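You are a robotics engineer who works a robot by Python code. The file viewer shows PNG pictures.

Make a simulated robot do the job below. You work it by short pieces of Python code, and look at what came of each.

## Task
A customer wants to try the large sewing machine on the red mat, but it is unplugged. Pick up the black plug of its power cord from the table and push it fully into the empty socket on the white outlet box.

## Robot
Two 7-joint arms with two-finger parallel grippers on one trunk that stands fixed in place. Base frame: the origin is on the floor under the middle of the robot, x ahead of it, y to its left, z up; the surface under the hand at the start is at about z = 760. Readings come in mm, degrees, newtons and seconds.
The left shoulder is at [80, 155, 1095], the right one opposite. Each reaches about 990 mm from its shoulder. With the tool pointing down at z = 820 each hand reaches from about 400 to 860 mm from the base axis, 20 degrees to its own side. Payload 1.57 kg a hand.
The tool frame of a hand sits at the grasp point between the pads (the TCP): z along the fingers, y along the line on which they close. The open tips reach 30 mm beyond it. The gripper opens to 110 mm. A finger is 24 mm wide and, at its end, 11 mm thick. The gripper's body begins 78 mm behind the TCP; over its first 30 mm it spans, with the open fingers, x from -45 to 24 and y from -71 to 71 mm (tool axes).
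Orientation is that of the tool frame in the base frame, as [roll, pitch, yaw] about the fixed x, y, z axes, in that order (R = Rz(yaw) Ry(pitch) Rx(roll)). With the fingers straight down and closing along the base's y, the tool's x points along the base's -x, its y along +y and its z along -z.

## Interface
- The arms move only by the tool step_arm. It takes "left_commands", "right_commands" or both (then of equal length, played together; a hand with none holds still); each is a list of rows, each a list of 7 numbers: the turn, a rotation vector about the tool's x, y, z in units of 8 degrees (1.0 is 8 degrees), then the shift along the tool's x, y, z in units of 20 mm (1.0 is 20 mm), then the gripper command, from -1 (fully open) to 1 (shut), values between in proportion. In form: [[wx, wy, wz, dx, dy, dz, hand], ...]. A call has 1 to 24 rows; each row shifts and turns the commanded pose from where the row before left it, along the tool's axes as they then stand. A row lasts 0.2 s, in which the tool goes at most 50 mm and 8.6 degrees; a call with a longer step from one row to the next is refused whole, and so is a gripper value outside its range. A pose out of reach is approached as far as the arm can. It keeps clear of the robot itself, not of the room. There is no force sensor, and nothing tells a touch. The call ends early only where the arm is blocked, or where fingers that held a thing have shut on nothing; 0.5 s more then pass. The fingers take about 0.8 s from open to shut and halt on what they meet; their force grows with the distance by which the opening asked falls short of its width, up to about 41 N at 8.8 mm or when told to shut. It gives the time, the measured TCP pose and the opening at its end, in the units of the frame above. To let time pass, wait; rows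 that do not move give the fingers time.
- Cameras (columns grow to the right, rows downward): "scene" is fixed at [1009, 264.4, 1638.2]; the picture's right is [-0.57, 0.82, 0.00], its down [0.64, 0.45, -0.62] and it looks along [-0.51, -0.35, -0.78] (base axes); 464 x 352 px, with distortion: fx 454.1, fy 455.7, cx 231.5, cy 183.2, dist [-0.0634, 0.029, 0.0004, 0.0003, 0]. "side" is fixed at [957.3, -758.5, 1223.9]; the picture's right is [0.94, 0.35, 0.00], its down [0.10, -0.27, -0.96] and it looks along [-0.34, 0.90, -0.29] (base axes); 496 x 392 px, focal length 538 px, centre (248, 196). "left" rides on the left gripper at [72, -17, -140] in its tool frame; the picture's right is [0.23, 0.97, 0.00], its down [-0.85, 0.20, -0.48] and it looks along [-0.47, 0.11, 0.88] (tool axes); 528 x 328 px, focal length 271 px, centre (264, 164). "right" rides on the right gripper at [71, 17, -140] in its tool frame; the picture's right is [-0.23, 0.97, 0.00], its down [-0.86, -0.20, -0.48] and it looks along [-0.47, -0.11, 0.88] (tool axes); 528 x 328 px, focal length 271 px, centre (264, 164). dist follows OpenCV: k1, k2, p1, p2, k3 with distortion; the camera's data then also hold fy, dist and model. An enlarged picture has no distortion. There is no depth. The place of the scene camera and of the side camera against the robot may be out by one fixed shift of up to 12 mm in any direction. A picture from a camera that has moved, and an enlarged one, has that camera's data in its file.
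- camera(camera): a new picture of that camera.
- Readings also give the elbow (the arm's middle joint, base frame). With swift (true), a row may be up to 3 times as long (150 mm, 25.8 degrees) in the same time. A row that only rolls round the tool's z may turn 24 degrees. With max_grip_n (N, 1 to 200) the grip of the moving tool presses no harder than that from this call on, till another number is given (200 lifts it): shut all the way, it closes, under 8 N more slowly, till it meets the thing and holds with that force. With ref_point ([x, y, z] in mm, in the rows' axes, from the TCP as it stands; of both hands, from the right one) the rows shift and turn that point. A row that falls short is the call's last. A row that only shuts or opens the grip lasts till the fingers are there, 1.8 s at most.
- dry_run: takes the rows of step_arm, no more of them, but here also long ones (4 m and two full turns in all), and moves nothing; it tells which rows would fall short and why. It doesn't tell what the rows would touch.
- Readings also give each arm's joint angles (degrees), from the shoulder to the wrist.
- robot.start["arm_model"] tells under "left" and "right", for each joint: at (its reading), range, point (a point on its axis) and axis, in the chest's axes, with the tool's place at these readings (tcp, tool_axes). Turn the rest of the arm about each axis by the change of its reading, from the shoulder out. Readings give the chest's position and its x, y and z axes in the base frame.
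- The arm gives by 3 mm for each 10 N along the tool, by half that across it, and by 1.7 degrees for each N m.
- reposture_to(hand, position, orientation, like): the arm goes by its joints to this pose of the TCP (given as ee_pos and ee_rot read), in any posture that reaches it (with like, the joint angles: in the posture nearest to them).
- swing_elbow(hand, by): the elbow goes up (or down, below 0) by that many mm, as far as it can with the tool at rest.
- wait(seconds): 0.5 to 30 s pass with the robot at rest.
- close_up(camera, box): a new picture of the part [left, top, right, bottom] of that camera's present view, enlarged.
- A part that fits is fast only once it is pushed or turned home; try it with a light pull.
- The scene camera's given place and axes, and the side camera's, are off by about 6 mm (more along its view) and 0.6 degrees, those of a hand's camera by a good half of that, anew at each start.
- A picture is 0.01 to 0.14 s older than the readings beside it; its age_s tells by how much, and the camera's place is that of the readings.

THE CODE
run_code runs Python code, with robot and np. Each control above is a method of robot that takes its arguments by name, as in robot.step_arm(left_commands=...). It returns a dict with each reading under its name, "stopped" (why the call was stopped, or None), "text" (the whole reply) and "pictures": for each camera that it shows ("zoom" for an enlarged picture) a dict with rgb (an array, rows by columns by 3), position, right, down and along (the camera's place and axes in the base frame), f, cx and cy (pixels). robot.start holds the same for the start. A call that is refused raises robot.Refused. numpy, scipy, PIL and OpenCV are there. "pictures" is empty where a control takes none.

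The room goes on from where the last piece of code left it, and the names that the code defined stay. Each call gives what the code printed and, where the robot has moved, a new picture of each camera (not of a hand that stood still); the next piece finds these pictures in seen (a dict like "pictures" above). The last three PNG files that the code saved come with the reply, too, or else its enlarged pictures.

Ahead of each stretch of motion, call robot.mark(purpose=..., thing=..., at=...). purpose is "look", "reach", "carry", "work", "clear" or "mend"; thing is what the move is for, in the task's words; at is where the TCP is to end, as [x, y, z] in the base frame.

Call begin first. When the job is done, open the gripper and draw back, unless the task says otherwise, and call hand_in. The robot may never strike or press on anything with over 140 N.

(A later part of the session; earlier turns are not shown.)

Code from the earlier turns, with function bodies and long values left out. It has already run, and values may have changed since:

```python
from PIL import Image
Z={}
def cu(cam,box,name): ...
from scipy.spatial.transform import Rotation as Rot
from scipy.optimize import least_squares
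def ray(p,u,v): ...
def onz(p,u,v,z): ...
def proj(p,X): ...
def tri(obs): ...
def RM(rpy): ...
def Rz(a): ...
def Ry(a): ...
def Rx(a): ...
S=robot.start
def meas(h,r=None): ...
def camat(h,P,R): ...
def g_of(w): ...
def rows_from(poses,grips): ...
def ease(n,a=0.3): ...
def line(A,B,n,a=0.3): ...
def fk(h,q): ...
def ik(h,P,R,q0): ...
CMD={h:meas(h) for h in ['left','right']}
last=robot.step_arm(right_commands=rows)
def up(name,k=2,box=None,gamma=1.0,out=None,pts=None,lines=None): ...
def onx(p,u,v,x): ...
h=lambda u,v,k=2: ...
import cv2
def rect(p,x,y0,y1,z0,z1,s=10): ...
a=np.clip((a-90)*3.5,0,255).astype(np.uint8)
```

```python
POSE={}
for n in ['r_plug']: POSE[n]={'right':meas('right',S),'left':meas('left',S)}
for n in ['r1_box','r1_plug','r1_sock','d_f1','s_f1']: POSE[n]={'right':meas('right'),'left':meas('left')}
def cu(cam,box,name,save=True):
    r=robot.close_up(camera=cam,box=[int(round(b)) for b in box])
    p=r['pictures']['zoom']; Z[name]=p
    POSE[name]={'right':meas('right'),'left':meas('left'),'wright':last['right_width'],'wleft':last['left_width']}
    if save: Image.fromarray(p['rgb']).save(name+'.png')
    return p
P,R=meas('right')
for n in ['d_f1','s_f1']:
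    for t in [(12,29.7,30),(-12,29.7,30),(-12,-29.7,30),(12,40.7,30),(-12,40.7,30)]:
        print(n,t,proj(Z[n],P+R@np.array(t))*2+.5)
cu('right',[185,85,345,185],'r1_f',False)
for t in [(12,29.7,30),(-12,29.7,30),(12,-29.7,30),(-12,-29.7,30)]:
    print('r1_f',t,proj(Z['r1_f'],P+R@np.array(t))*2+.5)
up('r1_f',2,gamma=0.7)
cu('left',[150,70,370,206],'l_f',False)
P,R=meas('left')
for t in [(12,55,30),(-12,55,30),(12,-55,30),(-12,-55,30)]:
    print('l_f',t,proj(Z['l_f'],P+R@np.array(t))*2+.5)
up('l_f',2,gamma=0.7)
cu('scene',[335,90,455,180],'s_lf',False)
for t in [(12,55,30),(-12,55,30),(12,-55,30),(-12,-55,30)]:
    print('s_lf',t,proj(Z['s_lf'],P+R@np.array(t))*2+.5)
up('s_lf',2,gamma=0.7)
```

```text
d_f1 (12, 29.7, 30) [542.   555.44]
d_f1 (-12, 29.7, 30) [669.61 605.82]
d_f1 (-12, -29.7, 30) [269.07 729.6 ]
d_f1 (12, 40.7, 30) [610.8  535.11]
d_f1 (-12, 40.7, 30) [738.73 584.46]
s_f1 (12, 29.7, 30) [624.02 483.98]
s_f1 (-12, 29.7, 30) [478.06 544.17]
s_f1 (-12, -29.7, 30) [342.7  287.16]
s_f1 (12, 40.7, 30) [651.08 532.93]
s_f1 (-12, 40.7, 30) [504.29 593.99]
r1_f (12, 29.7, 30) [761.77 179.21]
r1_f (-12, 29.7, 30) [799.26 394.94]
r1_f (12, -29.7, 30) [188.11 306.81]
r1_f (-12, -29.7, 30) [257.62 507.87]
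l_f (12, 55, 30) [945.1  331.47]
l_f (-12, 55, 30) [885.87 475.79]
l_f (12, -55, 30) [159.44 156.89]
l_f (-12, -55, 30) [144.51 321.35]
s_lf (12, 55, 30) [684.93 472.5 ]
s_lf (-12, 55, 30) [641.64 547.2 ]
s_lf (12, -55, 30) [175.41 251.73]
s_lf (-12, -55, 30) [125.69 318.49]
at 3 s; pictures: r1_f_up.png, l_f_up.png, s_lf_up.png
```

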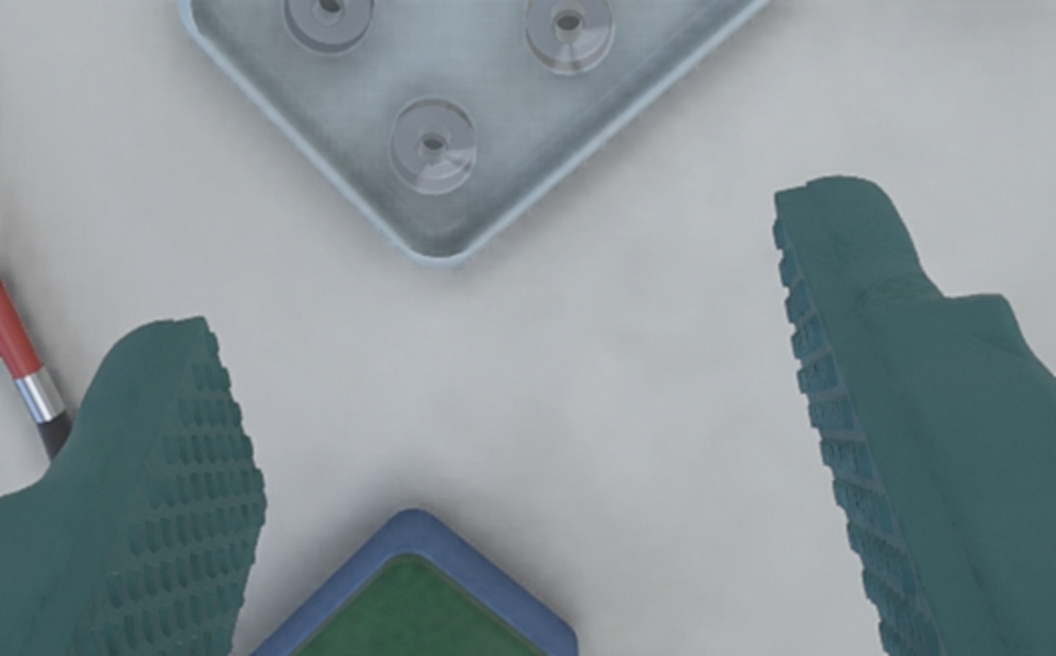

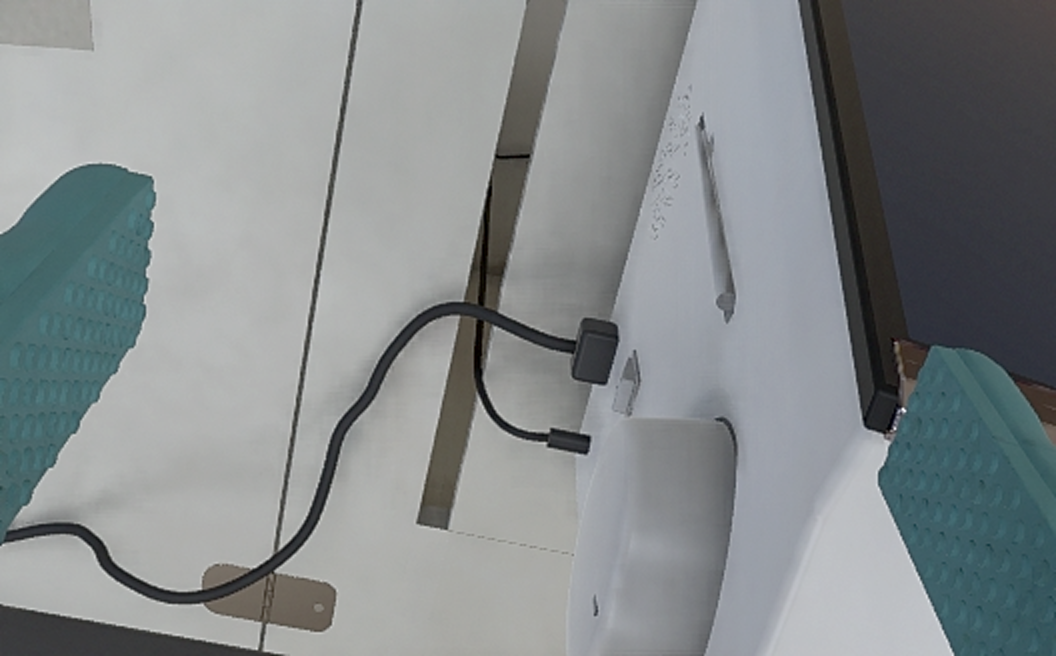

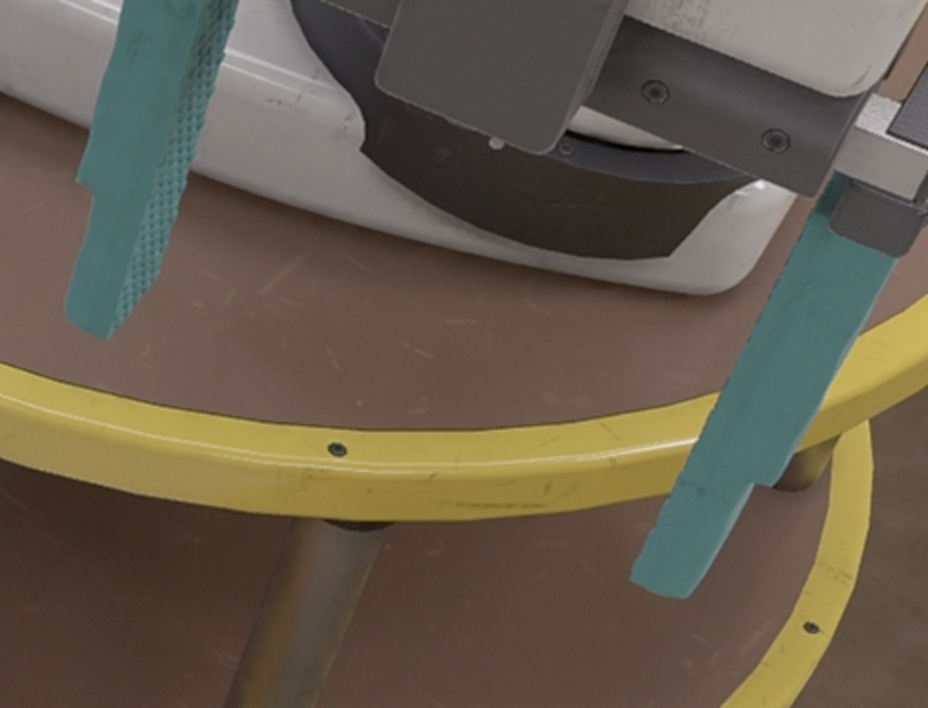

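```python
cur={k:robot.camera(camera=k)['pictures'][k] for k in ['scene','side','left','right']}
def projd(p,X):
    d=np.array(X,float)-p['position']; z=d@p['along'];x=d@p['right']/z;y=d@p['down']/z
    if 'dist' in p:
        r2=x*x+y*y;k=1+p['dist'][0]*r2+p['dist'][1]*r2*r2;x*=k;y*=k
    return np.array([p['cx']+p['f']*x,p['cy']+p.get('fy',p['f'])*y])
def zoom_at(cam,X,name,k=6,save=False):
    p=robot.camera(camera=cam)['pictures'][cam];H,W=p['rgb'].shape[:2]
    u,v=projd(p,X);w,hh=np.ceil(W/k),np.ceil(H/k)
    if not(0<u<W and 0<v<H): return None
    l=np.clip(round(u-w/2),0,W-w);t=np.clip(round(v-hh/2),0,H-hh)
    return cu(cam,[l,t,l+w,t+hh],name,save)
F={'g1':onz(cur['left'],171,79,761),'g2':onz(cur['left'],113,71,761),'y1':onz(cur['left'],83,69,761),'y2':onz(cur['left'],22,55,761),
   'hinge':onz(cur['left'],230,38,761),'hinge2':onz(cur['left'],206,194,761)}
tiles=[];OFF={}
for fn,X in F.items():
    row=[]
    for cam in ['scene','side','left','right']:
        p=zoom_at(cam,X,cam+'_'+fn)
        t=np.zeros((240,280,3),np.uint8)
        if p is not None:
            u,v=proj(p,X+(np.array([12,0,5]) if cam=='side' else 0));H,W=p['rgb'].shape[:2]
            l=int(np.clip(u-140,0,W-280));tp=int(np.clip(v-120,0,H-240));t=p['rgb'][tp:tp+240,l:l+280].copy();OFF[cam+'_'+fn]=(l-280*len(row),tp-240*len(tiles))
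        row.append(t)
    tiles.append(np.hstack(row))
Image.fromarray(np.vstack(tiles[:3])).save('m1.png');Image.fromarray(np.vstack(tiles[3:])).save('m2.png')
print(F)
```

```text
{'g1': array([552.79,  16.9 , 761.  ]), 'g2': array([563.14, -92.92, 761.  ]), 'y1': array([ 572.47, -148.89,  761.  ]), 'y2': array([ 572.31, -258.21,  761.  ]), 'hinge': array([454.67, 116.76, 761.  ]), 'hinge2': array([808.58, 118.43, 761.  ])}
at 3 s; pictures: m1.png, m2.png
```

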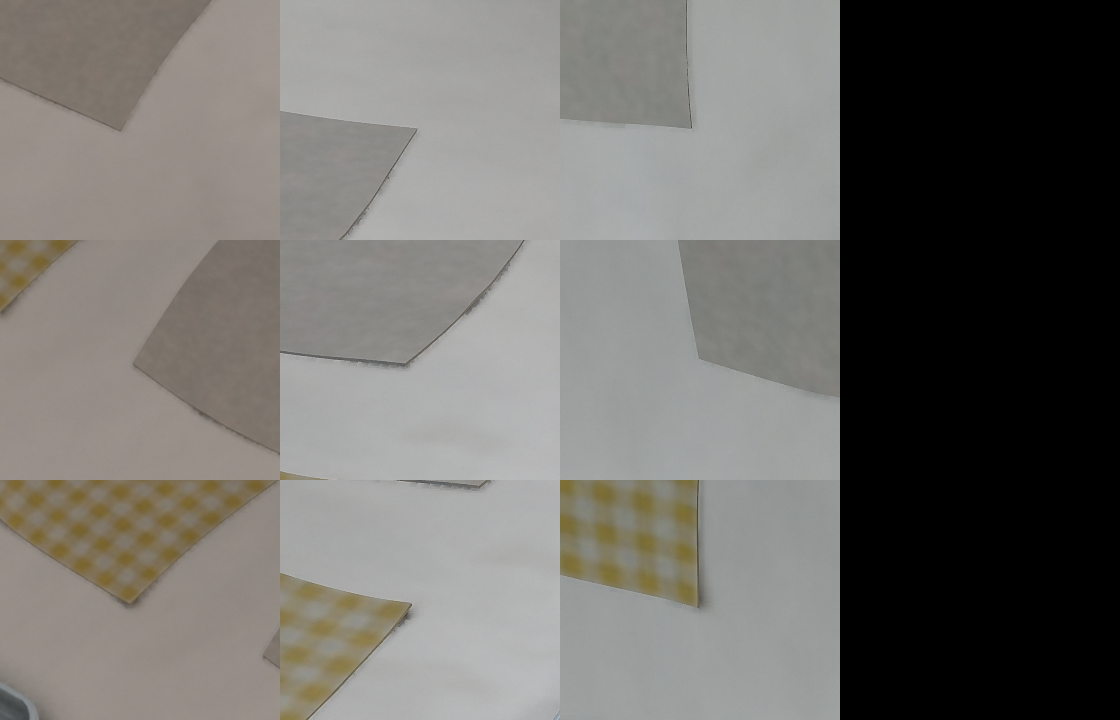

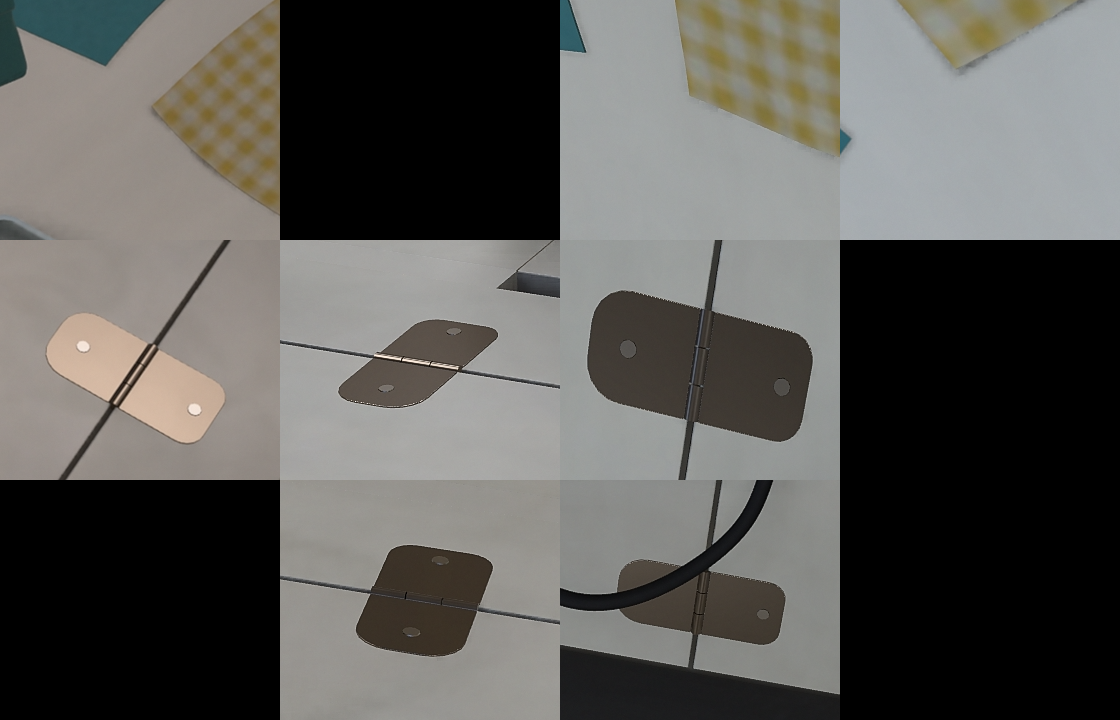

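```python
def camof(n):
    if n.startswith(('scene','s')) and not n.startswith('side'): return 'scene'
    if n.startswith(('side','d')): return 'side'
    return 'right' if n[0]=='r' else 'left'
OBS=[] # (pic, point name | (hand,toolxyz), u, v, sigma)
def m(pic,pt,u,v,second=False,s=1.5):
    o=OFF[pic];OBS.append((pic,pt,u+o[0],v+o[1]+(720 if second else 0),s))
m('scene_g1','g1',121,131);m('side_g1','g1',417,128);m('left_g1','g1',692,128)
m('scene_g2','g2',133,364);m('side_g2','g2',406,363);m('left_g2','g2',699,358)
m('scene_y1','y1',132,604);m('side_y1','y1',411,604);m('left_y1','y1',699,607)
m('scene_y2','y2',152,106,1);m('left_y2','y2',689,95,1);m('right_y2','y2',956,70,1)
m('scene_y2','t1',106,66,1);m('left_y2','t1',586,52,1);m('right_y2','t1',851,139,1)
m('scene_hinge','h1',83,346,1);m('side_hinge','h1',386,388,1);m('left_hinge','h1',628,349,1)
m('scene_hinge','h2',194.5,409,1);m('side_hinge','h2',454,331,1);m('left_hinge','h2',782,386.5,1)
m('side_hinge2','h4',440,560,1);m('left_hinge2','h4',763,614.5,1);m('side_hinge2','h3',411,631.5,1)
OBS+=[('r1_plug','tipU',*h(563,46),1.5),('r_plug','tipU',264,104,1.5),('s_plug','tipU',281,154,1.5),('d_plug','tipU',180,112,2),
 ('r1_plug','tipL',*h(514,33),1.5),('r_plug','tipL',242,93,1.5),('s_plug','tipL',286,179,1.5),
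 ('d_box','screw',179,371,2),('r1_box','screw',24,189,1.5)]
def fo(pic,hand,t,u,v,s=2): OBS.append((pic,(hand,np.array(t,float)),*h(u,v),s))
fo('d_f1','right',(12,29.7,30),633,537);fo('d_f1','right',(-12,29.7,30),762,585);fo('d_f1','right',(-12,-29.7,30),347,718)
fo('s_f1','right',(-12,-29.7,30),302,301)
fo('r1_f','right',(12,29.7,30),775,192);fo('r1_f','right',(12,-29.7,30),205,316);fo('r1_f','right',(-12,-29.7,30),268,512,4)
fo('l_f','left',(12,55,30),932,346);fo('l_f','left',(-12,55,30),878,482,3);fo('l_f','left',(12,-55,30),154,177)
fo('s_lf','left',(-12,55,30),630,580);fo('s_lf','left',(-12,-55,30),108,341)
zoom_at('right',[808,95,761],'right_h3');up('right_h3',1)
CAL={c:np.zeros(6) for c in ['scene','side','left','right']}
def corr(n,cal=None):
    cal=cal or CAL;p=dict(Z[n]);c=camof(n);x=cal[c]
    M=np.stack([p['right'],p['down'],p['along']],1)
    p['position']=p['position']+M@x[:3]
    M=M@Rot.from_rotvec(x[3:],degrees=True).as_matrix()
    p['right'],p['down'],p['along']=M.T
    return p
PT={}
def BA(verbose=True):
    global CAL,FO
    names=sorted({o[1] for o in OBS if isinstance(o[1],str)})
    names=[n for n in names if sum(1 for o in OBS if isinstance(o[1],str) and o[1]==n)>1]
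    X0=[tri([(o[0],o[2],o[3]) for o in OBS if isinstance(o[1],str) and o[1]==n])[0] for n in names]
    obs=[o for o in OBS if not isinstance(o[1],str) or o[1] in names]
    cams=list(CAL)
    def f(x):
        cal={c:x[6*i:6*i+6] for i,c in enumerate(cams)};fo_=x[24:27];pts=x[27:].reshape(-1,3);res=[];C={}
        for pic,pt,u,v,s in obs:
            if pic not in C: C[pic]=corr(pic,cal)
            if isinstance(pt,str): X=pts[names.index(pt)]
            else:
                P,R=POSE[pic][pt[0]];X=P+R@(pt[1]+np.sign(pt[1])*fo_)
            res+=list((proj(C[pic],X)-[u,v])/s)
        for c in cams:
            res+=list(cal[c]/(np.array([9,9,12,.5,.5,.5]) if c in('scene','side') else np.array([2,2,3,.3,.3,.3])))
        res+=list(fo_/np.array([.7,.7,1.]))
        return np.array(res)
    s=least_squares(f,np.r_[np.zeros(27),np.ravel(X0)])
    CAL={c:s.x[6*i:6*i+6] for i,c in enumerate(cams)};FO=s.x[24:27]
    sd=np.sqrt(np.diag(np.linalg.inv(s.jac.T@s.jac)))
    for i,n in enumerate(names): PT[n]=s.x[27+3*i:30+3*i]
    if verbose:
        print(CAL,FO)
        for i,n in enumerate(names): print(n,PT[n],sd[27+3*i:30+3*i])
        r=s.fun[:2*len(obs)].reshape(-1,2);print('rms',np.sqrt((r**2).mean()))
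        for o,e in zip(obs,r):
            if np.abs(e).max()>1.8: print('  big',o[:2],e)
BA()
```

```text
{'scene': array([ 7.05, -8.53,  7.05, -0.33, -0.1 , -0.37]), 'side': array([-10.01,  -0.15,  15.31,  -0.32,  -0.09,   0.06]), 'left': array([ 0.36, -1.66, -2.77,  0.01,  0.22,  0.19]), 'right': array([-3.17,  0.01, -4.96,  0.04,  0.58, -0.03])} [-0.41  0.56  0.54]
g1 [552.67  15.61 759.49] [0.75 0.67 1.82]
g2 [558.99 -91.81 760.09] [0.7  0.69 1.63]
h1 [453.17  96.43 758.87] [0.96 0.8  2.19]
h2 [452.93 144.45 758.73] [1.02 0.83 2.33]
h4 [807.12 145.98 760.73] [1.19 1.02 2.05]
screw [ 895.26 -106.25  764.61] [1.12 0.85 1.98]
t1 [ 554.48 -283.62  760.69] [0.77 1.09 2.15]
tipL [715.11 -71.95 765.63] [0.6  0.57 1.54]
tipU [714.82 -72.31 785.25] [0.55 0.55 1.41]
y1 [ 570.27 -147.44  760.96] [0.7  0.71 1.56]
y2 [ 560.06 -253.74  762.4 ] [0.72 0.95 2.06]
rms 0.3670349995622516
at 3 s; pictures: right_h3_up.png
```

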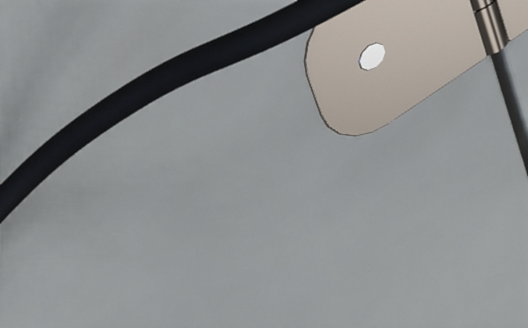

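```python
OBS.append(('right_h3','h3',372,56,1.5))
BA()
def ctri(obs):
    A=np.zeros((3,3));b=np.zeros(3);R=[]
    for n,u,v in obs:
        o,d=ray(corr(n),u,v);M=np.eye(3)-np.outer(d,d);A+=M;b+=M@o;R.append((o,M))
    X=np.linalg.solve(A,b)
    return X,np.array([np.linalg.norm(M@(X-o)) for o,M in R])
def sdbox(q,hs,r):
    d=np.abs(q)-(hs-r)
    return np.linalg.norm(np.maximum(d,0),axis=-1)+np.minimum(d.max(-1),0)-r
def sil(n,thr,k=41):
    g=Z[n]['rgb'].astype(float).max(-1)
    mk=(cv2.GaussianBlur(g,(0,0),0.8)<thr).astype(np.uint8)
    mk=cv2.morphologyEx(mk,cv2.MORPH_CLOSE,np.ones((5,5),np.uint8))
    op=cv2.morphologyEx(mk,cv2.MORPH_OPEN,cv2.getStructuringElement(cv2.MORPH_ELLIPSE,(k,k)))
    return mk,op
SIL={}
for n,thr,c,k in [('s_plug',85,(193,160),41),('d_plug',62,(222,200),61),('r1_plug',88,(230,170),61),('r_plug',85,(198,173),45)]:
    mk,op=sil(n,thr,k)
    _,lab=cv2.connectedComponents(op);op=(lab==lab[c[1],c[0]]).astype(np.uint8)
    near=cv2.dilate(op,np.ones((9,9),np.uint8))
    cs=np.vstack(cv2.findContours(mk,cv2.RETR_EXTERNAL,cv2.CHAIN_APPROX_NONE)[0])[:,0]
    SIL[n]=cs[near[cs[:,1],cs[:,0]]>0][::5]
def rays(p,uv):
    d=p['along']+np.outer((uv[:,0]-p['cx'])/p['f'],p['right'])+np.outer((uv[:,1]-p['cy'])/p['f'],p['down'])
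    return p['position'],d/np.linalg.norm(d,axis=1)[:,None]
def silres(p,uv,C,R,hs,r):
    o,d=rays(p,uv);t0=(C-o)@d.T
    t=t0[:,None]+np.linspace(-25,25,101)
    q=(o+d[:,None]*t[...,None]-C)@R
    return sdbox(q,hs,r).min(1)
def f(x):
    R=Rot.from_euler('xyz',x[3:6],degrees=True).as_matrix()  # cols c,p,n
    res=[silres(corr(n),uv,x[:3],R,x[6:9],x[9]) for n,uv in SIL.items()]
    return np.concatenate(res)
s=least_squares(f,[733,-97,776,0,0,39,16,11,16,3],loss='cauchy',f_scale=0.3)
print(s.x,np.median(np.abs(s.fun)))
PC=s.x[:3];PR=Rot.from_euler('xyz',s.x[3:6],degrees=True).as_matrix()
print('tips',PR.T@(PT['tipU']-PC),PR.T@(PT['tipL']-PC))
X,e=ctri([('s_plug',189,255),('d_plug',348,188),('r_plug',243,225),('r1_plug',*h(700,402))]);print('relief end',PR.T@(X-PC),e)
print('plate far',ctri([('s_box',368,266),('d_box',184,45),('r1_box',458,139)]))
print('plate near',ctri([('s_box',190,129),('d_box',161,112),('r1_box',195,281)]))
print('plate near bottom',ctri([('d_box',151,268),('r1_box',82,178)]))
print('box near',ctri([('s_box',157,138),('d_box',180,115)]),ctri([('s_box',359,293),('d_box',205,35),('r1_box',497,154)]))
for x in [881,883]:
  for n,(u,v) in dict(slotR=(466,361),slotL=(585,292),gnd=(454,279)).items():
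    print(n,onx(corr('r1_sock'),*h(u,v),x))
ims=[up(n,1,pts=SIL[n])[:328,:464] for n in SIL]
Image.fromarray(np.vstack([np.hstack(ims[:2]),np.hstack(ims[2:])])).save('sil.png')
```

```text
{'scene': array([ 7.64, -8.47,  6.98, -0.32, -0.14, -0.38]), 'side': array([-10.5 ,   0.59,  14.17,  -0.24,  -0.05,   0.06]), 'left': array([ 0.46, -1.84, -2.9 , -0.06,  0.18,  0.21]), 'right': array([-3.12, -0.13, -4.86, -0.  ,  0.58, -0.09])} [-0.4   0.57  0.5 ]
g1 [552.94  15.56 759.95] [0.71 0.67 1.77]
g2 [559.21 -91.91 760.4 ] [0.67 0.68 1.6 ]
h1 [453.52  96.4  759.49] [0.9  0.8  2.12]
h2 [453.33 144.39 759.43] [0.95 0.83 2.24]
h3 [808.08  97.31 761.82] [0.92 1.18 2.08]
h4 [807.63 145.73 761.27] [1.11 1.   1.99]
screw [ 895.47 -106.18  764.32] [1.11 0.85 1.97]
t1 [ 554.67 -283.85  760.84] [0.75 1.07 2.15]
tipL [715.1  -72.12 765.49] [0.6  0.55 1.54]
tipU [714.83 -72.45 785.27] [0.55 0.54 1.41]
y1 [ 570.46 -147.59  761.2 ] [0.68 0.7  1.54]
y2 [ 560.25 -253.96  762.57] [0.7  0.93 2.05]
rms 0.3796184284896022
[733.97 -95.76 774.7    0.32  -0.38  38.45  16.69  11.64  15.94   5.37] 0.4434853430454462
tips [-0.42 30.21 10.41] [-0.13 30.2  -9.37]
relief end [32.42 -1.71  1.46] [0.49 0.69 0.17 0.55]
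plate far (array([878.47,  -9.88, 887.55]), array([0.4 , 0.59, 0.29]))
plate near (array([877.94, -90.94, 887.69]), array([1.47, 1.37, 1.13]))
plate near bottom (array([877.55, -90.41, 806.2 ]), array([0.69, 0.69]))
box near (array([887.37, -95.83, 891.24]), array([1.24, 1.24])) (array([887.41,  -4.4 , 892.03]), array([0.27, 0.16, 0.17]))
slotR [881.   -55.12 845.5 ]
slotL [881.   -42.23 845.65]
gnd [881.   -48.49 832.45]
slotR [883.   -54.38 843.03]
slotL [883.   -41.38 843.18]
gnd [883.   -47.7  829.88]
at 3 s; pictures: r1_plug_up.png, r_plug_up.png, sil.png
```

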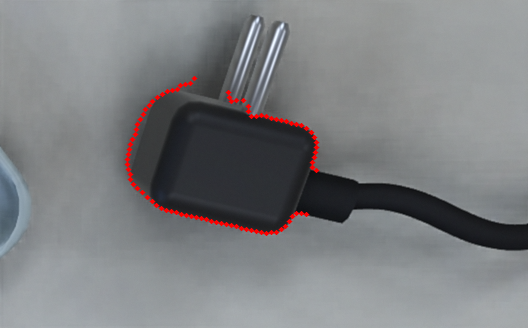

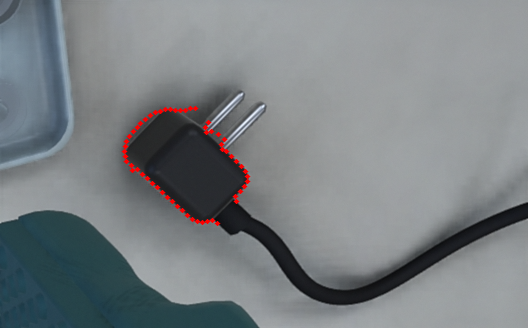

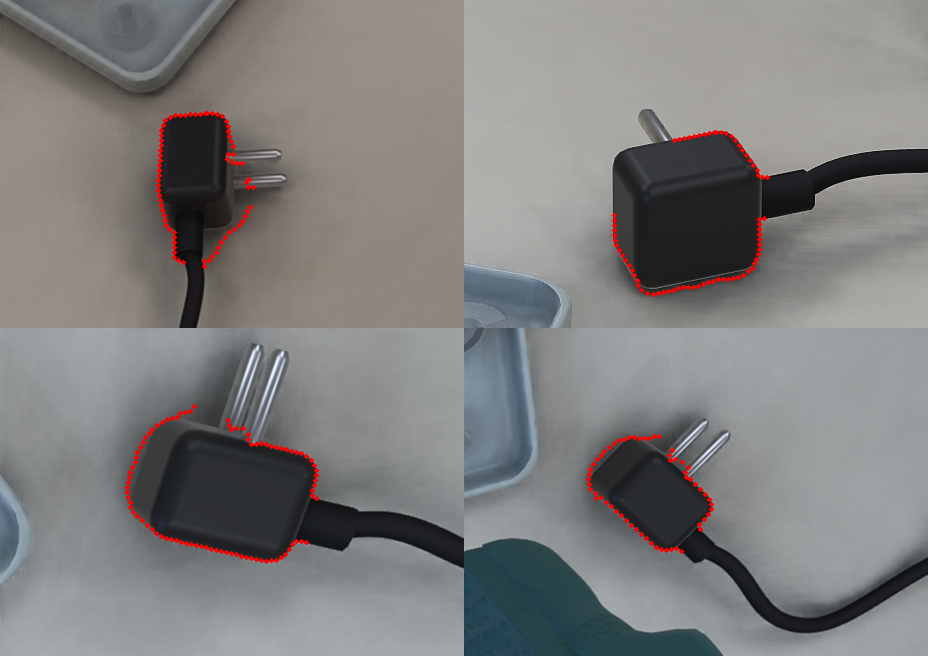

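```python
PC=np.array([734.0,-96.0,775.4]);PR=Rz(38.5)   # cols c,p,n
# tool frames in plug frame
TR=(np.array([0,2.,36.8]),np.array([[0,1,0],[1,0,0],[0,0,-1.]]).T)
def TLf(phi,ptip=6.,c0=1.3):
    s,c=np.sin(np.radians(phi)),np.cos(np.radians(phi))
    z=np.array([s,c,0]);y=np.array([0,0,-1.]);x=np.cross(y,z)
    return np.array([c0,ptip,0])-30*z,np.stack([x,y,z],1)
def mul(A,B): return A[0]+A[1]@B[0],A[1]@B[1]
def inv(A): return -A[1].T@A[0],A[1].T
def back(A,d): return A[0]-d*A[1][:,2],A[1]
RI=np.array([[0,0,-1.],[1,0,0],[0,-1,0]]).T
HO=(np.array([765.,-45,915]),Rz(-20)@RI)
TL=TLf(10)
pick=mul((PC,PR),TR);hr=mul(HO,TR);hl=mul(HO,TL);ins=mul((np.array([866.5,-50,846]),RI),TL)
print(pick,hr,hl,ins,sep='\n')
q=last['right_joint angles']
for A in [pick,hr]:
    q,e=ik('right',*A,q);print(q,e,fk('right',q)[2][[3,5]])
q=[-20,20,0,110,0,-40,0]
for A in [back(hl,50),hl,ins]:
    q,e=ik('left',*A,q);print(q,e,fk('left',q)[2][[3,5]])
up_=(pick[0]+[0,0,80],pick[1])
L0=meas('left')
Rp=[meas('right'),back(pick,50),pick,up_,hr,hr,hr,hr,hr]
Lp=[L0,L0,L0,L0,L0,back(hl,50),back(hl,25),back(hl,12),hl]
gr=[g_of(46)]*2+[g_of(31)]*6;gl=[g_of(44)]*8
r=robot.dry_run(right_commands=rows_from(Rp,gr),left_commands=rows_from(Lp,gl))
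print(r['text'],r.keys())
```

```text
(array([732.75, -94.43, 812.2 ]), array([[-0.62,  0.78,  0.  ],
       [ 0.78,  0.62,  0.  ],
       [ 0.  ,  0.  , -1.  ]]))
(array([754.29, -80.26, 915.  ]), array([[ 0.94,  0.  ,  0.34],
       [-0.34,  0.  ,  0.94],
       [ 0.  , -1.  ,  0.  ]]))
(array([742.88, -36.95, 918.91]), array([[-0.16,  0.34,  0.93],
       [ 0.06,  0.94, -0.34],
       [-0.98,  0.  , -0.17]]))
(array([842.96, -50.  , 849.91]), array([[-0.17,  0.  ,  0.98],
       [ 0.  ,  1.  ,  0.  ],
       [-0.98,  0.  , -0.17]]))
[-10.97  62.94 -11.91  68.33   1.9   50.13  55.66] 0.0012598560197207968 [[ 441.94 -116.89 1248.52]
 [ 732.71  -94.49 1055.2 ]]
[ 28.49  71.07  19.82  74.48  71.97  69.08 125.9 ] 0.002032432572769576 [[ 423.29 -338.64 1160.17]
 [ 671.14 -308.6   915.05]]
[-14.34  53.09  -4.41 123.27  -7.46 -73.73  -4.76] 0.0020424622835155965 [[ 407.75  108.21 1310.73]
 [ 471.71   61.68  969.81]]
[-14.67  56.4   -4.03 113.73  -6.93 -67.49  -4.19] 0.00033476197536856005 [[ 418.14  100.15 1291.96]
 [ 517.98   44.84  961.12]]
[-18.09  73.27  -0.12  85.27  22.48 -60.04 -17.36] 0.0022515169729436695 [[ 448.43   48.66 1189.86]
 [ 603.65  -50.05  892.13]]
right hand would fall short: row 4 (row 4: the arm is stretched; short by 24.0 mm and 108.0 degrees; another posture of the arm reaches the last pose) dict_keys(['stopped', 'text', 'right hand would fall short', 'pictures'])
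at 3 s; pictures: scene, side
```

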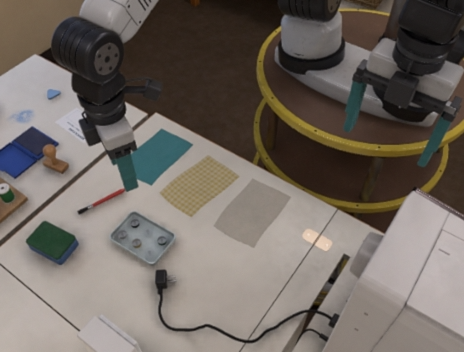

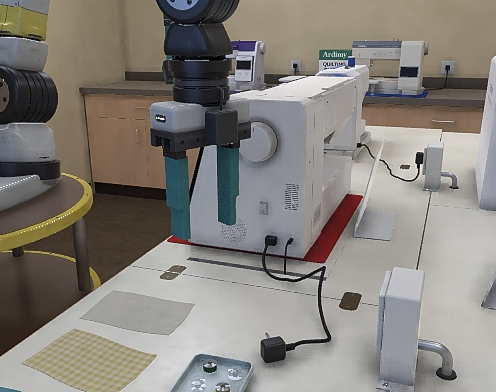

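```python
def swtw(A,B):
    z0,z1=A[1][:,2],B[1][:,2];ax=np.cross(z0,z1);an=np.arctan2(np.linalg.norm(ax),z0@z1);ax=ax/max(1e-9,np.linalg.norm(ax))
    tw=Rot.from_matrix((Rot.from_rotvec(ax*an).as_matrix()@A[1]).T@B[1]).as_rotvec(degrees=True)[2]
    return (lambda s,t=None:Rot.from_rotvec(ax*an*s).as_matrix()@A[1]@Rz(tw*(s if t is None else t))),np.degrees(an),tw
fR,an,tw=swtw(up_,hr);print(an,tw)
fL,an,tw=swtw(L0,hl);print(an,tw)
ss=np.linspace(0,1,7)[1:]
pre=back(hl,50)
Rp=[meas('right'),back(pick,50),pick,up_]+[(up_[0]+(hr[0]-up_[0])*s,fR(s)) for s in ss]+[hr]*4+[back(hr,60)]*3
Lp=[L0]*4+[(L0[0]+(pre[0]-L0[0])*s,fL(s)) for s in ss]+[back(hl,25),back(hl,12),back(hl,6),hl,hl,back(ins,40),ins]
gr=[g_of(46)]*2+[g_of(31)]*(len(Rp)-3);gl=[g_of(44)]*(len(Rp)-1)
r=robot.dry_run(right_commands=rows_from(Rp,gr),left_commands=rows_from(Lp,gl))
print(len(Rp)-1,r['text'])
# control: does the dry run notice a finger-to-finger collision at all?
Lp2=list(Lp);Lp2[13]=(hl[0]+[0,0,20],hl[1])
r=robot.dry_run(right_commands=rows_from(Rp,gr),left_commands=rows_from(Lp2,gl));print(r['text'])
Lp2=list(Lp);Lp2[13]=(hl[0]+[0,-120,0],hl[1])
r=robot.dry_run(right_commands=rows_from(Rp,gr),left_commands=rows_from(Lp2,gl));print(r['text'])
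```

```text
90.0 148.5
80.00000000000001 20.099999999999998
16 every row is in reach
every row is in reach
every row is in reach
at 3 s; pictures: scene, side
```

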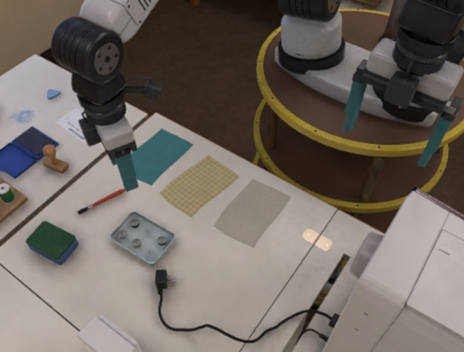

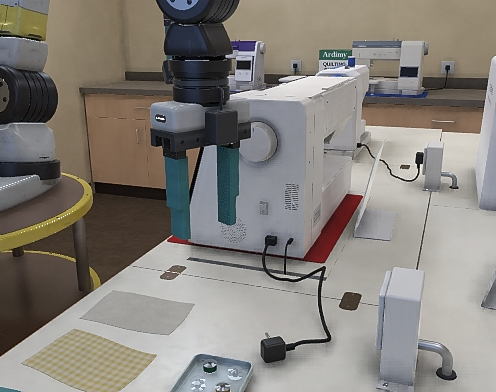

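```python
def bez(pts,s):
    pts=[np.array(p,float) for p in pts]
    while len(pts)>1: pts=[a+(b-a)*s for a,b in zip(pts[:-1],pts[1:])]
    return pts[0]
def err(hd,T):
    P,R=meas(hd);return P-T[0],Rot.from_matrix(R@T[1].T).as_rotvec(degrees=True)
r=robot.camera(camera='right');print(r['text'],r['pictures']['right']['position'])
A=CMD['right'];B=back(pick,28)
f_,_,_=swtw(A,B)
poses=[(bez([A[0],B[0]+[0,0,70],B[0]],s),f_(1-(1-s)**1.5)) for s in np.clip(ease(9),0,1)]
robot.mark(purpose='reach',thing='black plug',at=[float(v) for v in pick[0]])
last=robot.step_arm(right_commands=rows_from(poses,[g_of(46)]*9));CMD['right']=B
print(last['text'],err('right',B))
zoom_at('right',PC+[0,0,10],'r2_plug',2.6);up('r2_plug',2,gamma=0.6)
zoom_at('side',PC+[-8,0,22],'d2_plug',6);up('d2_plug',2,gamma=0.6)
zoom_at('right',[877,-50,846],'r2_sock',4);up('r2_sock',2)
```

```text
taken [ 625.  -151.2 1162.3]
time: 4.8
left_ee_pos: [477.0, 185.7, 1165.7]
left_ee_rot: [180.0, 0.0, -179.9]
left_width: 109.9
left_joint angles: [-2.4, 1.9, 0.4, 106.6, -9.7, 72.0, 5.8]
left_elbow: [131.4, 215.2, 1482.4]
right_ee_pos: [730.7, -94.2, 840.6]
right_ee_rot: [-179.7, 0.1, 128.6]
right_width: 45.7
right_joint angles: [-11.4, 59.5, -11.5, 70.1, 0.6, 51.8, 56.5]
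right_elbow: [430.3, -119.2, 1268.0]
right joints allow a turn about the tool's z of: [140.0, -260.0]
chest position: [84.3, 1.2, 1093.8]
chest axes: [[1.0, 0.0, -0.0034], [0.0, 1.0, -0.0003], [0.0034, 0.0003, 1.0]] (array([-2.05,  0.23,  0.4 ]), array([-0.27,  0.17,  0.1 ]))
at 5 s; pictures: scene, right, side, r2_plug_up.png, d2_plug_up.png, r2_sock_up.png
```

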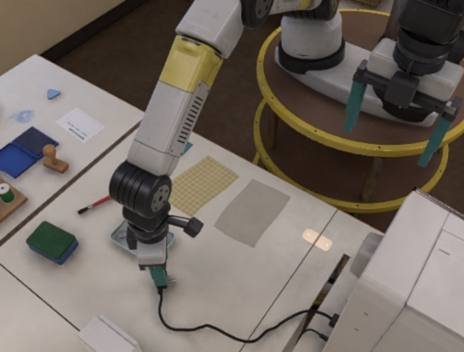

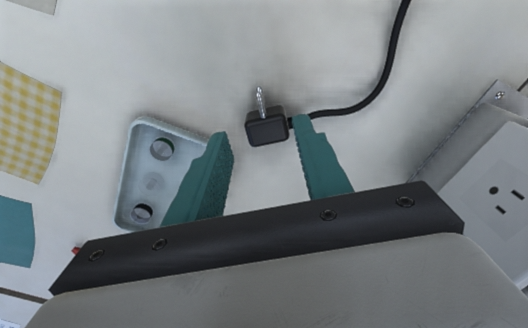

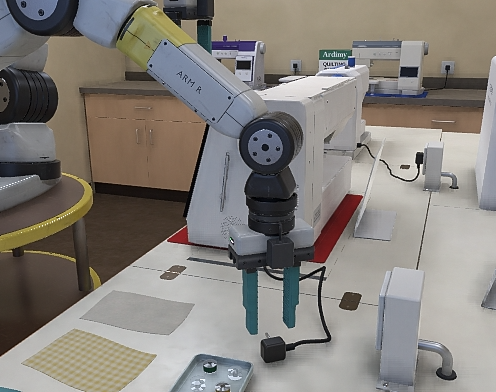

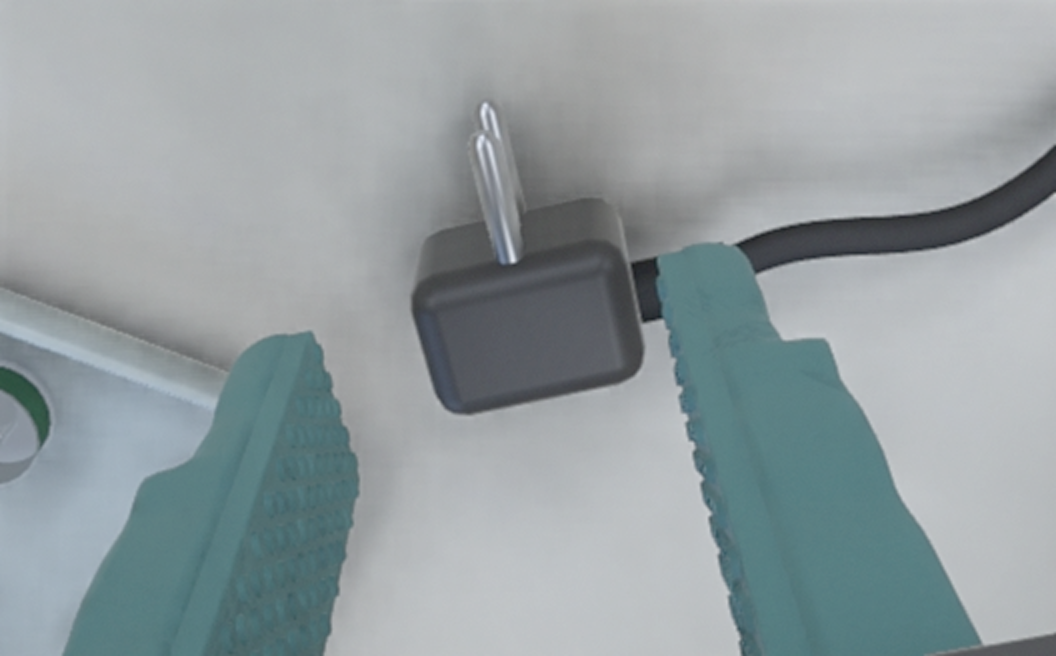

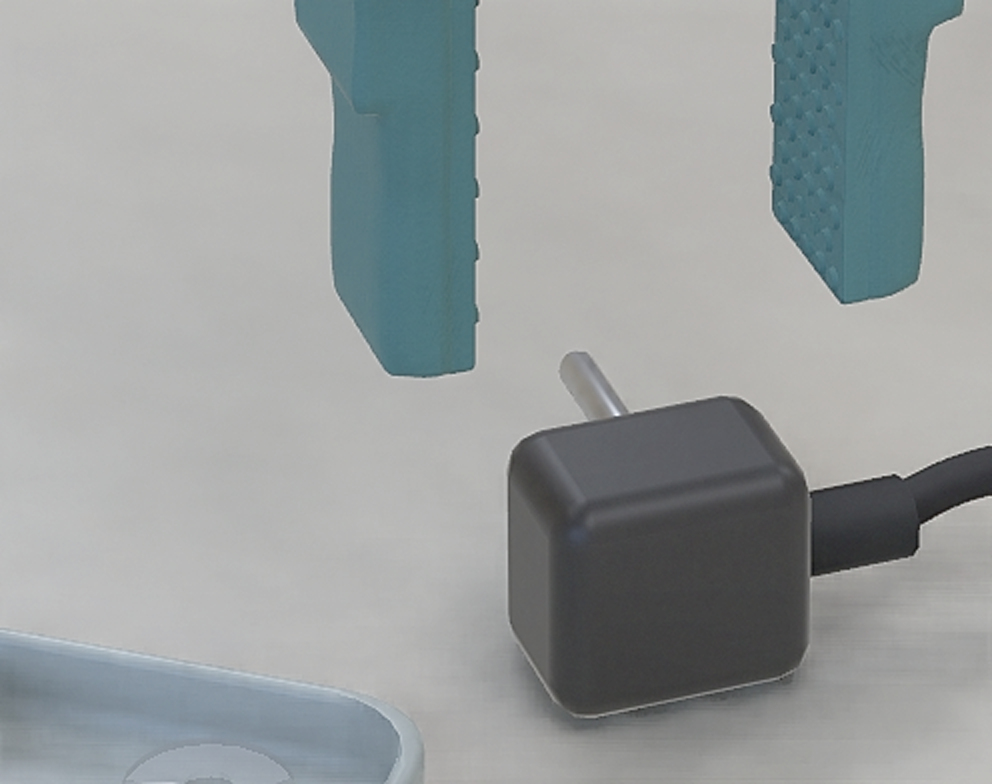

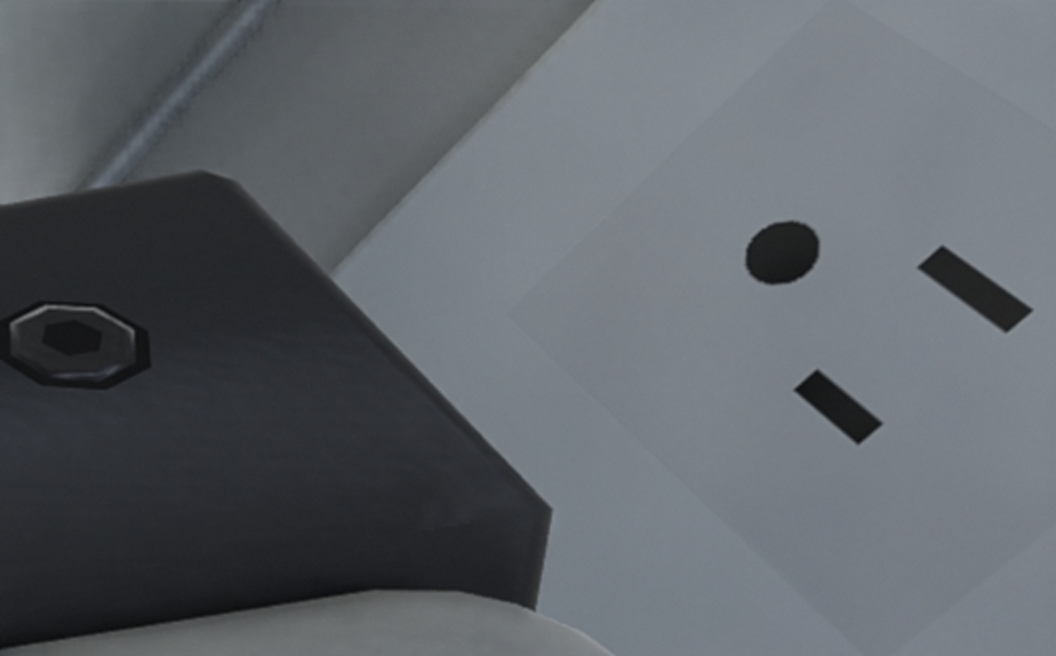

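```python
w=45.7/2
fo('d2_plug','right',(12,w,30),772,211);fo('d2_plug','right',(-12,w,30),843,304);fo('d2_plug','right',(-12,-w,30),476,369)
fo('r2_plug','right',(12,w,30),657,256);fo('r2_plug','right',(12,-w,30),312,331)
OBS+=[('r2_plug','tipU',*h(480,133),1.5),('r2_plug','tipL',*h(486,103),1.5),
 ('r2_sock','slotR',*h(838,407),1),('r2_sock','slotL',*h(975,289),1),('r2_sock','gnd',*h(782.5,252.5),1),('r2_sock','br',*h(508,315),1.5),
 ('r1_sock','slotR',*h(466,361),1),('r1_sock','slotL',*h(585,292),1),('r1_sock','gnd',*h(454,279),1),('r1_sock','br',*h(225,324),1.5)]
BA()
SIL={'d2_plug':[(509,480),(510,550),(511,620),(530,665),(548,700),(590,716),(680,699),(775,679),(808,640),(810,600),(808,485),(790,447),(762,412),(720,396),(660,408),(550,429),(520,443),(797,671),(565,713)],
 'r2_plug':[(445,229),(480,222),(550,206),(590,198),(620,220),(628,255),(643,345),(637,372),(580,391),(520,403),(468,414),(440,400),(425,355),(412,300),(420,255),(610,203),(428,238)],
 'r1_plug':[(345,181),(400,191),(560,241),(605,251),(633,290),(622,330),(585,432),(545,466),(440,446),(335,422),(280,388),(261,350),(283,272),(308,203)],
 's_plug':[(350,230),(430,227),(455,250),(465,295),(467,410),(440,455),(333,440),(322,400),(320,330),(324,255)]}
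SIL={n:np.array([h(*q) for q in v]) for n,v in SIL.items()}
def f(x):
    R=Rot.from_euler('xyz',x[3:6],degrees=True).as_matrix()
    return np.concatenate([silres(corr(n),uv,x[:3],R,x[6:9],x[9]) for n,uv in SIL.items()])
s=least_squares(f,[733,-97,776,0,0,39,16,11,16,3],loss='cauchy',f_scale=0.3)
print(s.x,np.median(np.abs(s.fun)))
PC=s.x[:3];PR=Rz(s.x[5])
print('tips',PR.T@(PT['tipU']-PC),PR.T@(PT['tipL']-PC))
# relief cylinder
RS={'d2_plug':[(815,491),(893,475),(815,576),(910,556)],'r1_plug':[(625,341),(712,361),(595,425),(683,445)],'s_plug':[(350,470),(349,510),(406,470),(405,505)],'r2_plug':[(640,261),(650,322)]}
def f2(x):
    res=[]
    for n,v in RS.items():
        for q in v:
            o,d=ray(corr(n),*h(*q));nn=np.cross(d,PR[:,0]);nn/=np.linalg.norm(nn)
            res.append(abs((PC+PR@np.array([0,x[0],x[1]])-o)@nn)-x[2])
    return res
print('relief p,n,r',least_squares(f2,[-1,0,5]).x)
print('tool in plug',mul(inv((PC,PR)),meas('right')))
```

```text
{'scene': array([ 8.36, -5.47,  5.65, -0.14, -0.2 , -0.45]), 'side': array([-8.1 , -0.15,  7.94, -0.29, -0.19,  0.1 ]), 'left': array([ 0.55, -1.95, -4.21, -0.03,  0.15,  0.34]), 'right': array([-0.71, -0.7 , -8.79, -0.32,  0.23, -0.49])} [-0.14  0.86  0.87]
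br [877.34 -67.16 823.46] [0.84 0.47 1.32]
g1 [552.28  14.91 758.63] [0.54 0.58 1.33]
g2 [558.52 -92.99 758.96] [0.51 0.57 1.2 ]
gnd [877.37 -48.71 837.33] [0.66 0.46 1.18]
h1 [452.44  96.02 758.29] [0.72 0.7  1.65]
h2 [452.3  144.17 758.3 ] [0.78 0.71 1.74]
h3 [808.43  99.46 758.75] [0.56 0.92 1.26]
h4 [808.62 145.13 760.08] [0.81 0.94 1.3 ]
screw [ 897.65 -105.53  762.04] [0.83 0.79 1.47]
slotL [877.28 -42.43 850.35] [0.65 0.47 1.16]
slotR [877.56 -55.1  850.11] [0.62 0.46 1.15]
t1 [ 553.32 -286.99  758.04] [0.62 0.78 1.73]
tipL [715.09 -72.17 764.37] [0.36 0.4  1.25]
tipU [714.92 -72.22 783.64] [0.32 0.38 1.04]
y1 [ 569.81 -148.91  759.7 ] [0.51 0.56 1.15]
y2 [ 558.97 -256.5   760.19] [0.57 0.68 1.65]
rms 0.8254857223643371
  big ('r_plug', 'tipU') [ 1.88 -1.04]
  big ('r1_plug', 'tipL') [-0.81  2.14]
  big ('r_plug', 'tipL') [ 1.95 -1.4 ]
  big ('r1_f', ('right', array([12. , 29.7, 30. ]))) [-3.69 -0.25]
  big ('r2_plug', ('right', array([12.  , 22.85, 30.  ]))) [2.32 1.31]
[734.59 -95.75 773.71   0.72  -0.5   39.16  16.73  11.23  15.13   4.11] 0.1896347679415844
tips [-0.39 30.67  9.94] [-0.23 30.59 -9.34]
relief p,n,r [-2.05  0.3   4.85]
tool in plug (array([-2.04,  3.66, 66.89]), array([[ 0.01,  1.  , -0.01],
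       [ 1.  , -0.01, -0.  ],
       [-0.  , -0.01, -1.  ]]))
at 5 s; pictures: none, as the robot has not moved
```

```python
DP={}
def key(pic,hd):
    P=POSE[pic][hd][0];return (hd,)+tuple(np.round(P,1))
def tpose(pic,hd,dp=None):
    dp=DP if dp is None else dp
    P,R=POSE[pic][hd];x=dp.get(key(pic,hd),np.zeros(7))
    return P+x[:3],Rot.from_rotvec(x[3:6],degrees=True).as_matrix()@R
def corr(n,cal=None,dp=None):
    cal=cal or CAL;p=dict(Z[n]);c=camof(n);x=cal[c]
    M=np.stack([p['right'],p['down'],p['along']],1)
    T=(p['position']+M@x[:3],M@Rot.from_rotvec(x[3:],degrees=True).as_matrix())
    if c in('left','right'): T=mul(tpose(n,c,dp),mul(inv(POSE[n][c]),T))
    p['position']=T[0];p['right'],p['down'],p['along']=T[1].T
    return p
for n in ['r_plug','r1_plug','r2_plug']:
    p=Z[n];T=mul(inv(POSE[n]['right']),(p['position'],np.stack([p['right'],p['down'],p['along']],1)));print(n,T[0],Rot.from_matrix(T[1]).as_rotvec(degrees=True))
def BA(verbose=True):
    global CAL,FO,DP
    names=sorted({o[1] for o in OBS if isinstance(o[1],str)})
    names=[n for n in names if sum(1 for o in OBS if isinstance(o[1],str) and o[1]==n)>1]
    X0=[ctri([(o[0],o[2],o[3]) for o in OBS if isinstance(o[1],str) and o[1]==n])[0] for n in names]
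    obs=[o for o in OBS if not isinstance(o[1],str) or o[1] in names]
    ks=set()
    for o in obs:
        if camof(o[0]) in('left','right'): ks.add(key(o[0],camof(o[0])))
        if not isinstance(o[1],str): ks.add(key(o[0],o[1][0]))
    ks=sorted(ks);cams=list(CAL);b=27+7*len(ks)
    def un(x): return {c:x[6*i:6*i+6] for i,c in enumerate(cams)},x[24:27],{k:x[27+7*i:34+7*i] for i,k in enumerate(ks)},x[b:].reshape(-1,3)
    def f(x):
        cal,fo_,dp,pts=un(x);res=[];C={}
        for pic,pt,u,v,s in obs:
            if pic not in C: C[pic]=corr(pic,cal,dp)
            if isinstance(pt,str): X=pts[names.index(pt)]
            else:
                P,R=tpose(pic,pt[0],dp);X=P+R@(pt[1]+np.sign(pt[1])*(fo_+[0,dp[key(pic,pt[0])][6],0]))
            res+=list((proj(C[pic],X)-[u,v])/s)
        for c in cams:
            res+=list(cal[c]/(np.array([9,9,12,.5,.5,.5]) if c in('scene','side') else np.array([2,2,3,.3,.3,.3])))
        res+=list(fo_/np.array([.7,.7,1.]))
        for k in ks: res+=list(dp[k]/np.array([.7,.7,.7,.15,.15,.15,.2]))
        return np.array(res)
    s=least_squares(f,np.r_[np.ravel([CAL[c] for c in cams]),np.zeros(b-24),np.ravel(X0)])
    CAL,FO,DP,pts=un(s.x)
    sd=np.sqrt(np.diag(np.linalg.inv(s.jac.T@s.jac)))[b:].reshape(-1,3)
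    for i,n in enumerate(names): PT[n]=pts[i]
    if verbose:
        print(CAL,FO)
        for k in ks: print(k[0],np.array(k[1:]),DP[k])
        for i,n in enumerate(names): print(n,PT[n],sd[i])
    r=s.fun[:2*len(obs)].reshape(-1,2);print('rms',np.sqrt((r**2).mean()))
    for o,e in zip(obs,r):
        if np.abs(e).max()>1.8: print('  big',o[:2],e)
BA()
s=least_squares(f,[733,-97,776,0,0,39,16,11,16,3],loss='cauchy',f_scale=0.3)
print(s.x,np.median(np.abs(s.fun)))
PC=s.x[:3];PR=Rz(s.x[5])
print('tips',PR.T@(PT['tipU']-PC),PR.T@(PT['tipL']-PC))
print('relief p,n,r',least_squares(f2,[-1,0,5]).x)
print('tool in plug',mul(inv((PC,PR)),tpose('r2_plug','right')))
```

```text
r_plug [  69.06   15.   -139.82] [-20.25 -25.53 100.66]
r1_plug [  70.51   19.14 -139.94] [-20.37 -25.72 100.7 ]
r2_plug [  71.07   17.18 -137.62] [-20.37 -25.71 100.68]
{'scene': array([ 5.48, -4.97,  5.21, -0.1 , -0.02, -0.43]), 'side': array([-8.36,  3.18, 10.85, -0.08, -0.13,  0.28]), 'left': array([ 0.77, -1.92, -3.41, -0.04,  0.09,  0.27]), 'right': array([-0.72,  0.02, -7.2 , -0.05,  0.16, -0.14])} [-0.19  0.71  0.75]
left [ 477.   185.4 1165.8] [-0.01  0.16  0.12  0.05 -0.03 -0.06 -0.01]
right [ 625.7 -296.4 1159.1] [-0.08  0.27  0.08  0.1   0.02  0.03 -0.  ]
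right [ 679.  -199.1 1021.9] [ 0.67 -0.01 -0.58 -0.12  0.08 -0.07  0.15]
right [730.7 -94.2 840.6] [-0.48 -0.43  0.4   0.   -0.14  0.08 -0.08]
br [877.63 -69.08 822.35] [1.42 0.82 1.91]
g1 [552.52  15.41 759.84] [0.83 0.8  1.53]
g2 [558.68 -92.29 760.06] [0.8 0.8 1.4]
gnd [877.94 -50.68 836.17] [1.38 0.82 1.82]
h1 [453.01  96.55 759.96] [1.02 0.93 1.88]
h2 [452.91 144.58 760.02] [1.08 0.96 1.99]
h3 [808.5   95.78 761.21] [0.95 1.27 1.6 ]
h4 [808.23 144.93 760.7 ] [1.12 1.18 1.59]
screw [ 896.19 -107.48  762.9 ] [1.16 1.09 1.71]
slotL [877.91 -44.45 849.23] [1.4  0.83 1.78]
slotR [877.97 -57.14 849.07] [1.34 0.81 1.74]
t1 [ 553.32 -285.17  759.87] [0.95 1.15 1.94]
tipL [715.09 -72.55 765.12] [0.7  0.67 1.42]
tipU [714.9  -72.68 784.49] [0.66 0.64 1.22]
y1 [ 569.92 -148.14  760.73] [0.81 0.81 1.36]
y2 [ 559.05 -255.    761.79] [0.9  1.03 1.85]
rms 0.5862860586127638
  big ('r1_f', ('right', array([12. , 29.7, 30. ]))) [-3.01 -0.73]
  big ('r1_f', ('right', array([ 12. , -29.7,  30. ]))) [-1.97 -0.8 ]
  big ('r2_plug', ('right', array([12.  , 22.85, 30.  ]))) [2.38 1.1 ]
  big ('r2_plug', ('right', array([ 12.  , -22.85,  30.  ]))) [2.05 1.17]
[734.23 -96.21 774.5   -0.03  -0.35  38.52  16.74  11.72  15.01   4.78] 0.16639433894177635
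tips [-0.46 30.44  9.99] [-0.24 30.43 -9.37]
relief p,n,r [-1.94  0.34  4.83]
tool in plug (array([-2.15,  3.73, 66.5 ]), array([[-0.,  1., -0.],
       [ 1.,  0., -0.],
       [-0., -0., -1.]]))
at 5 s; pictures: none, as the robot has not moved
```

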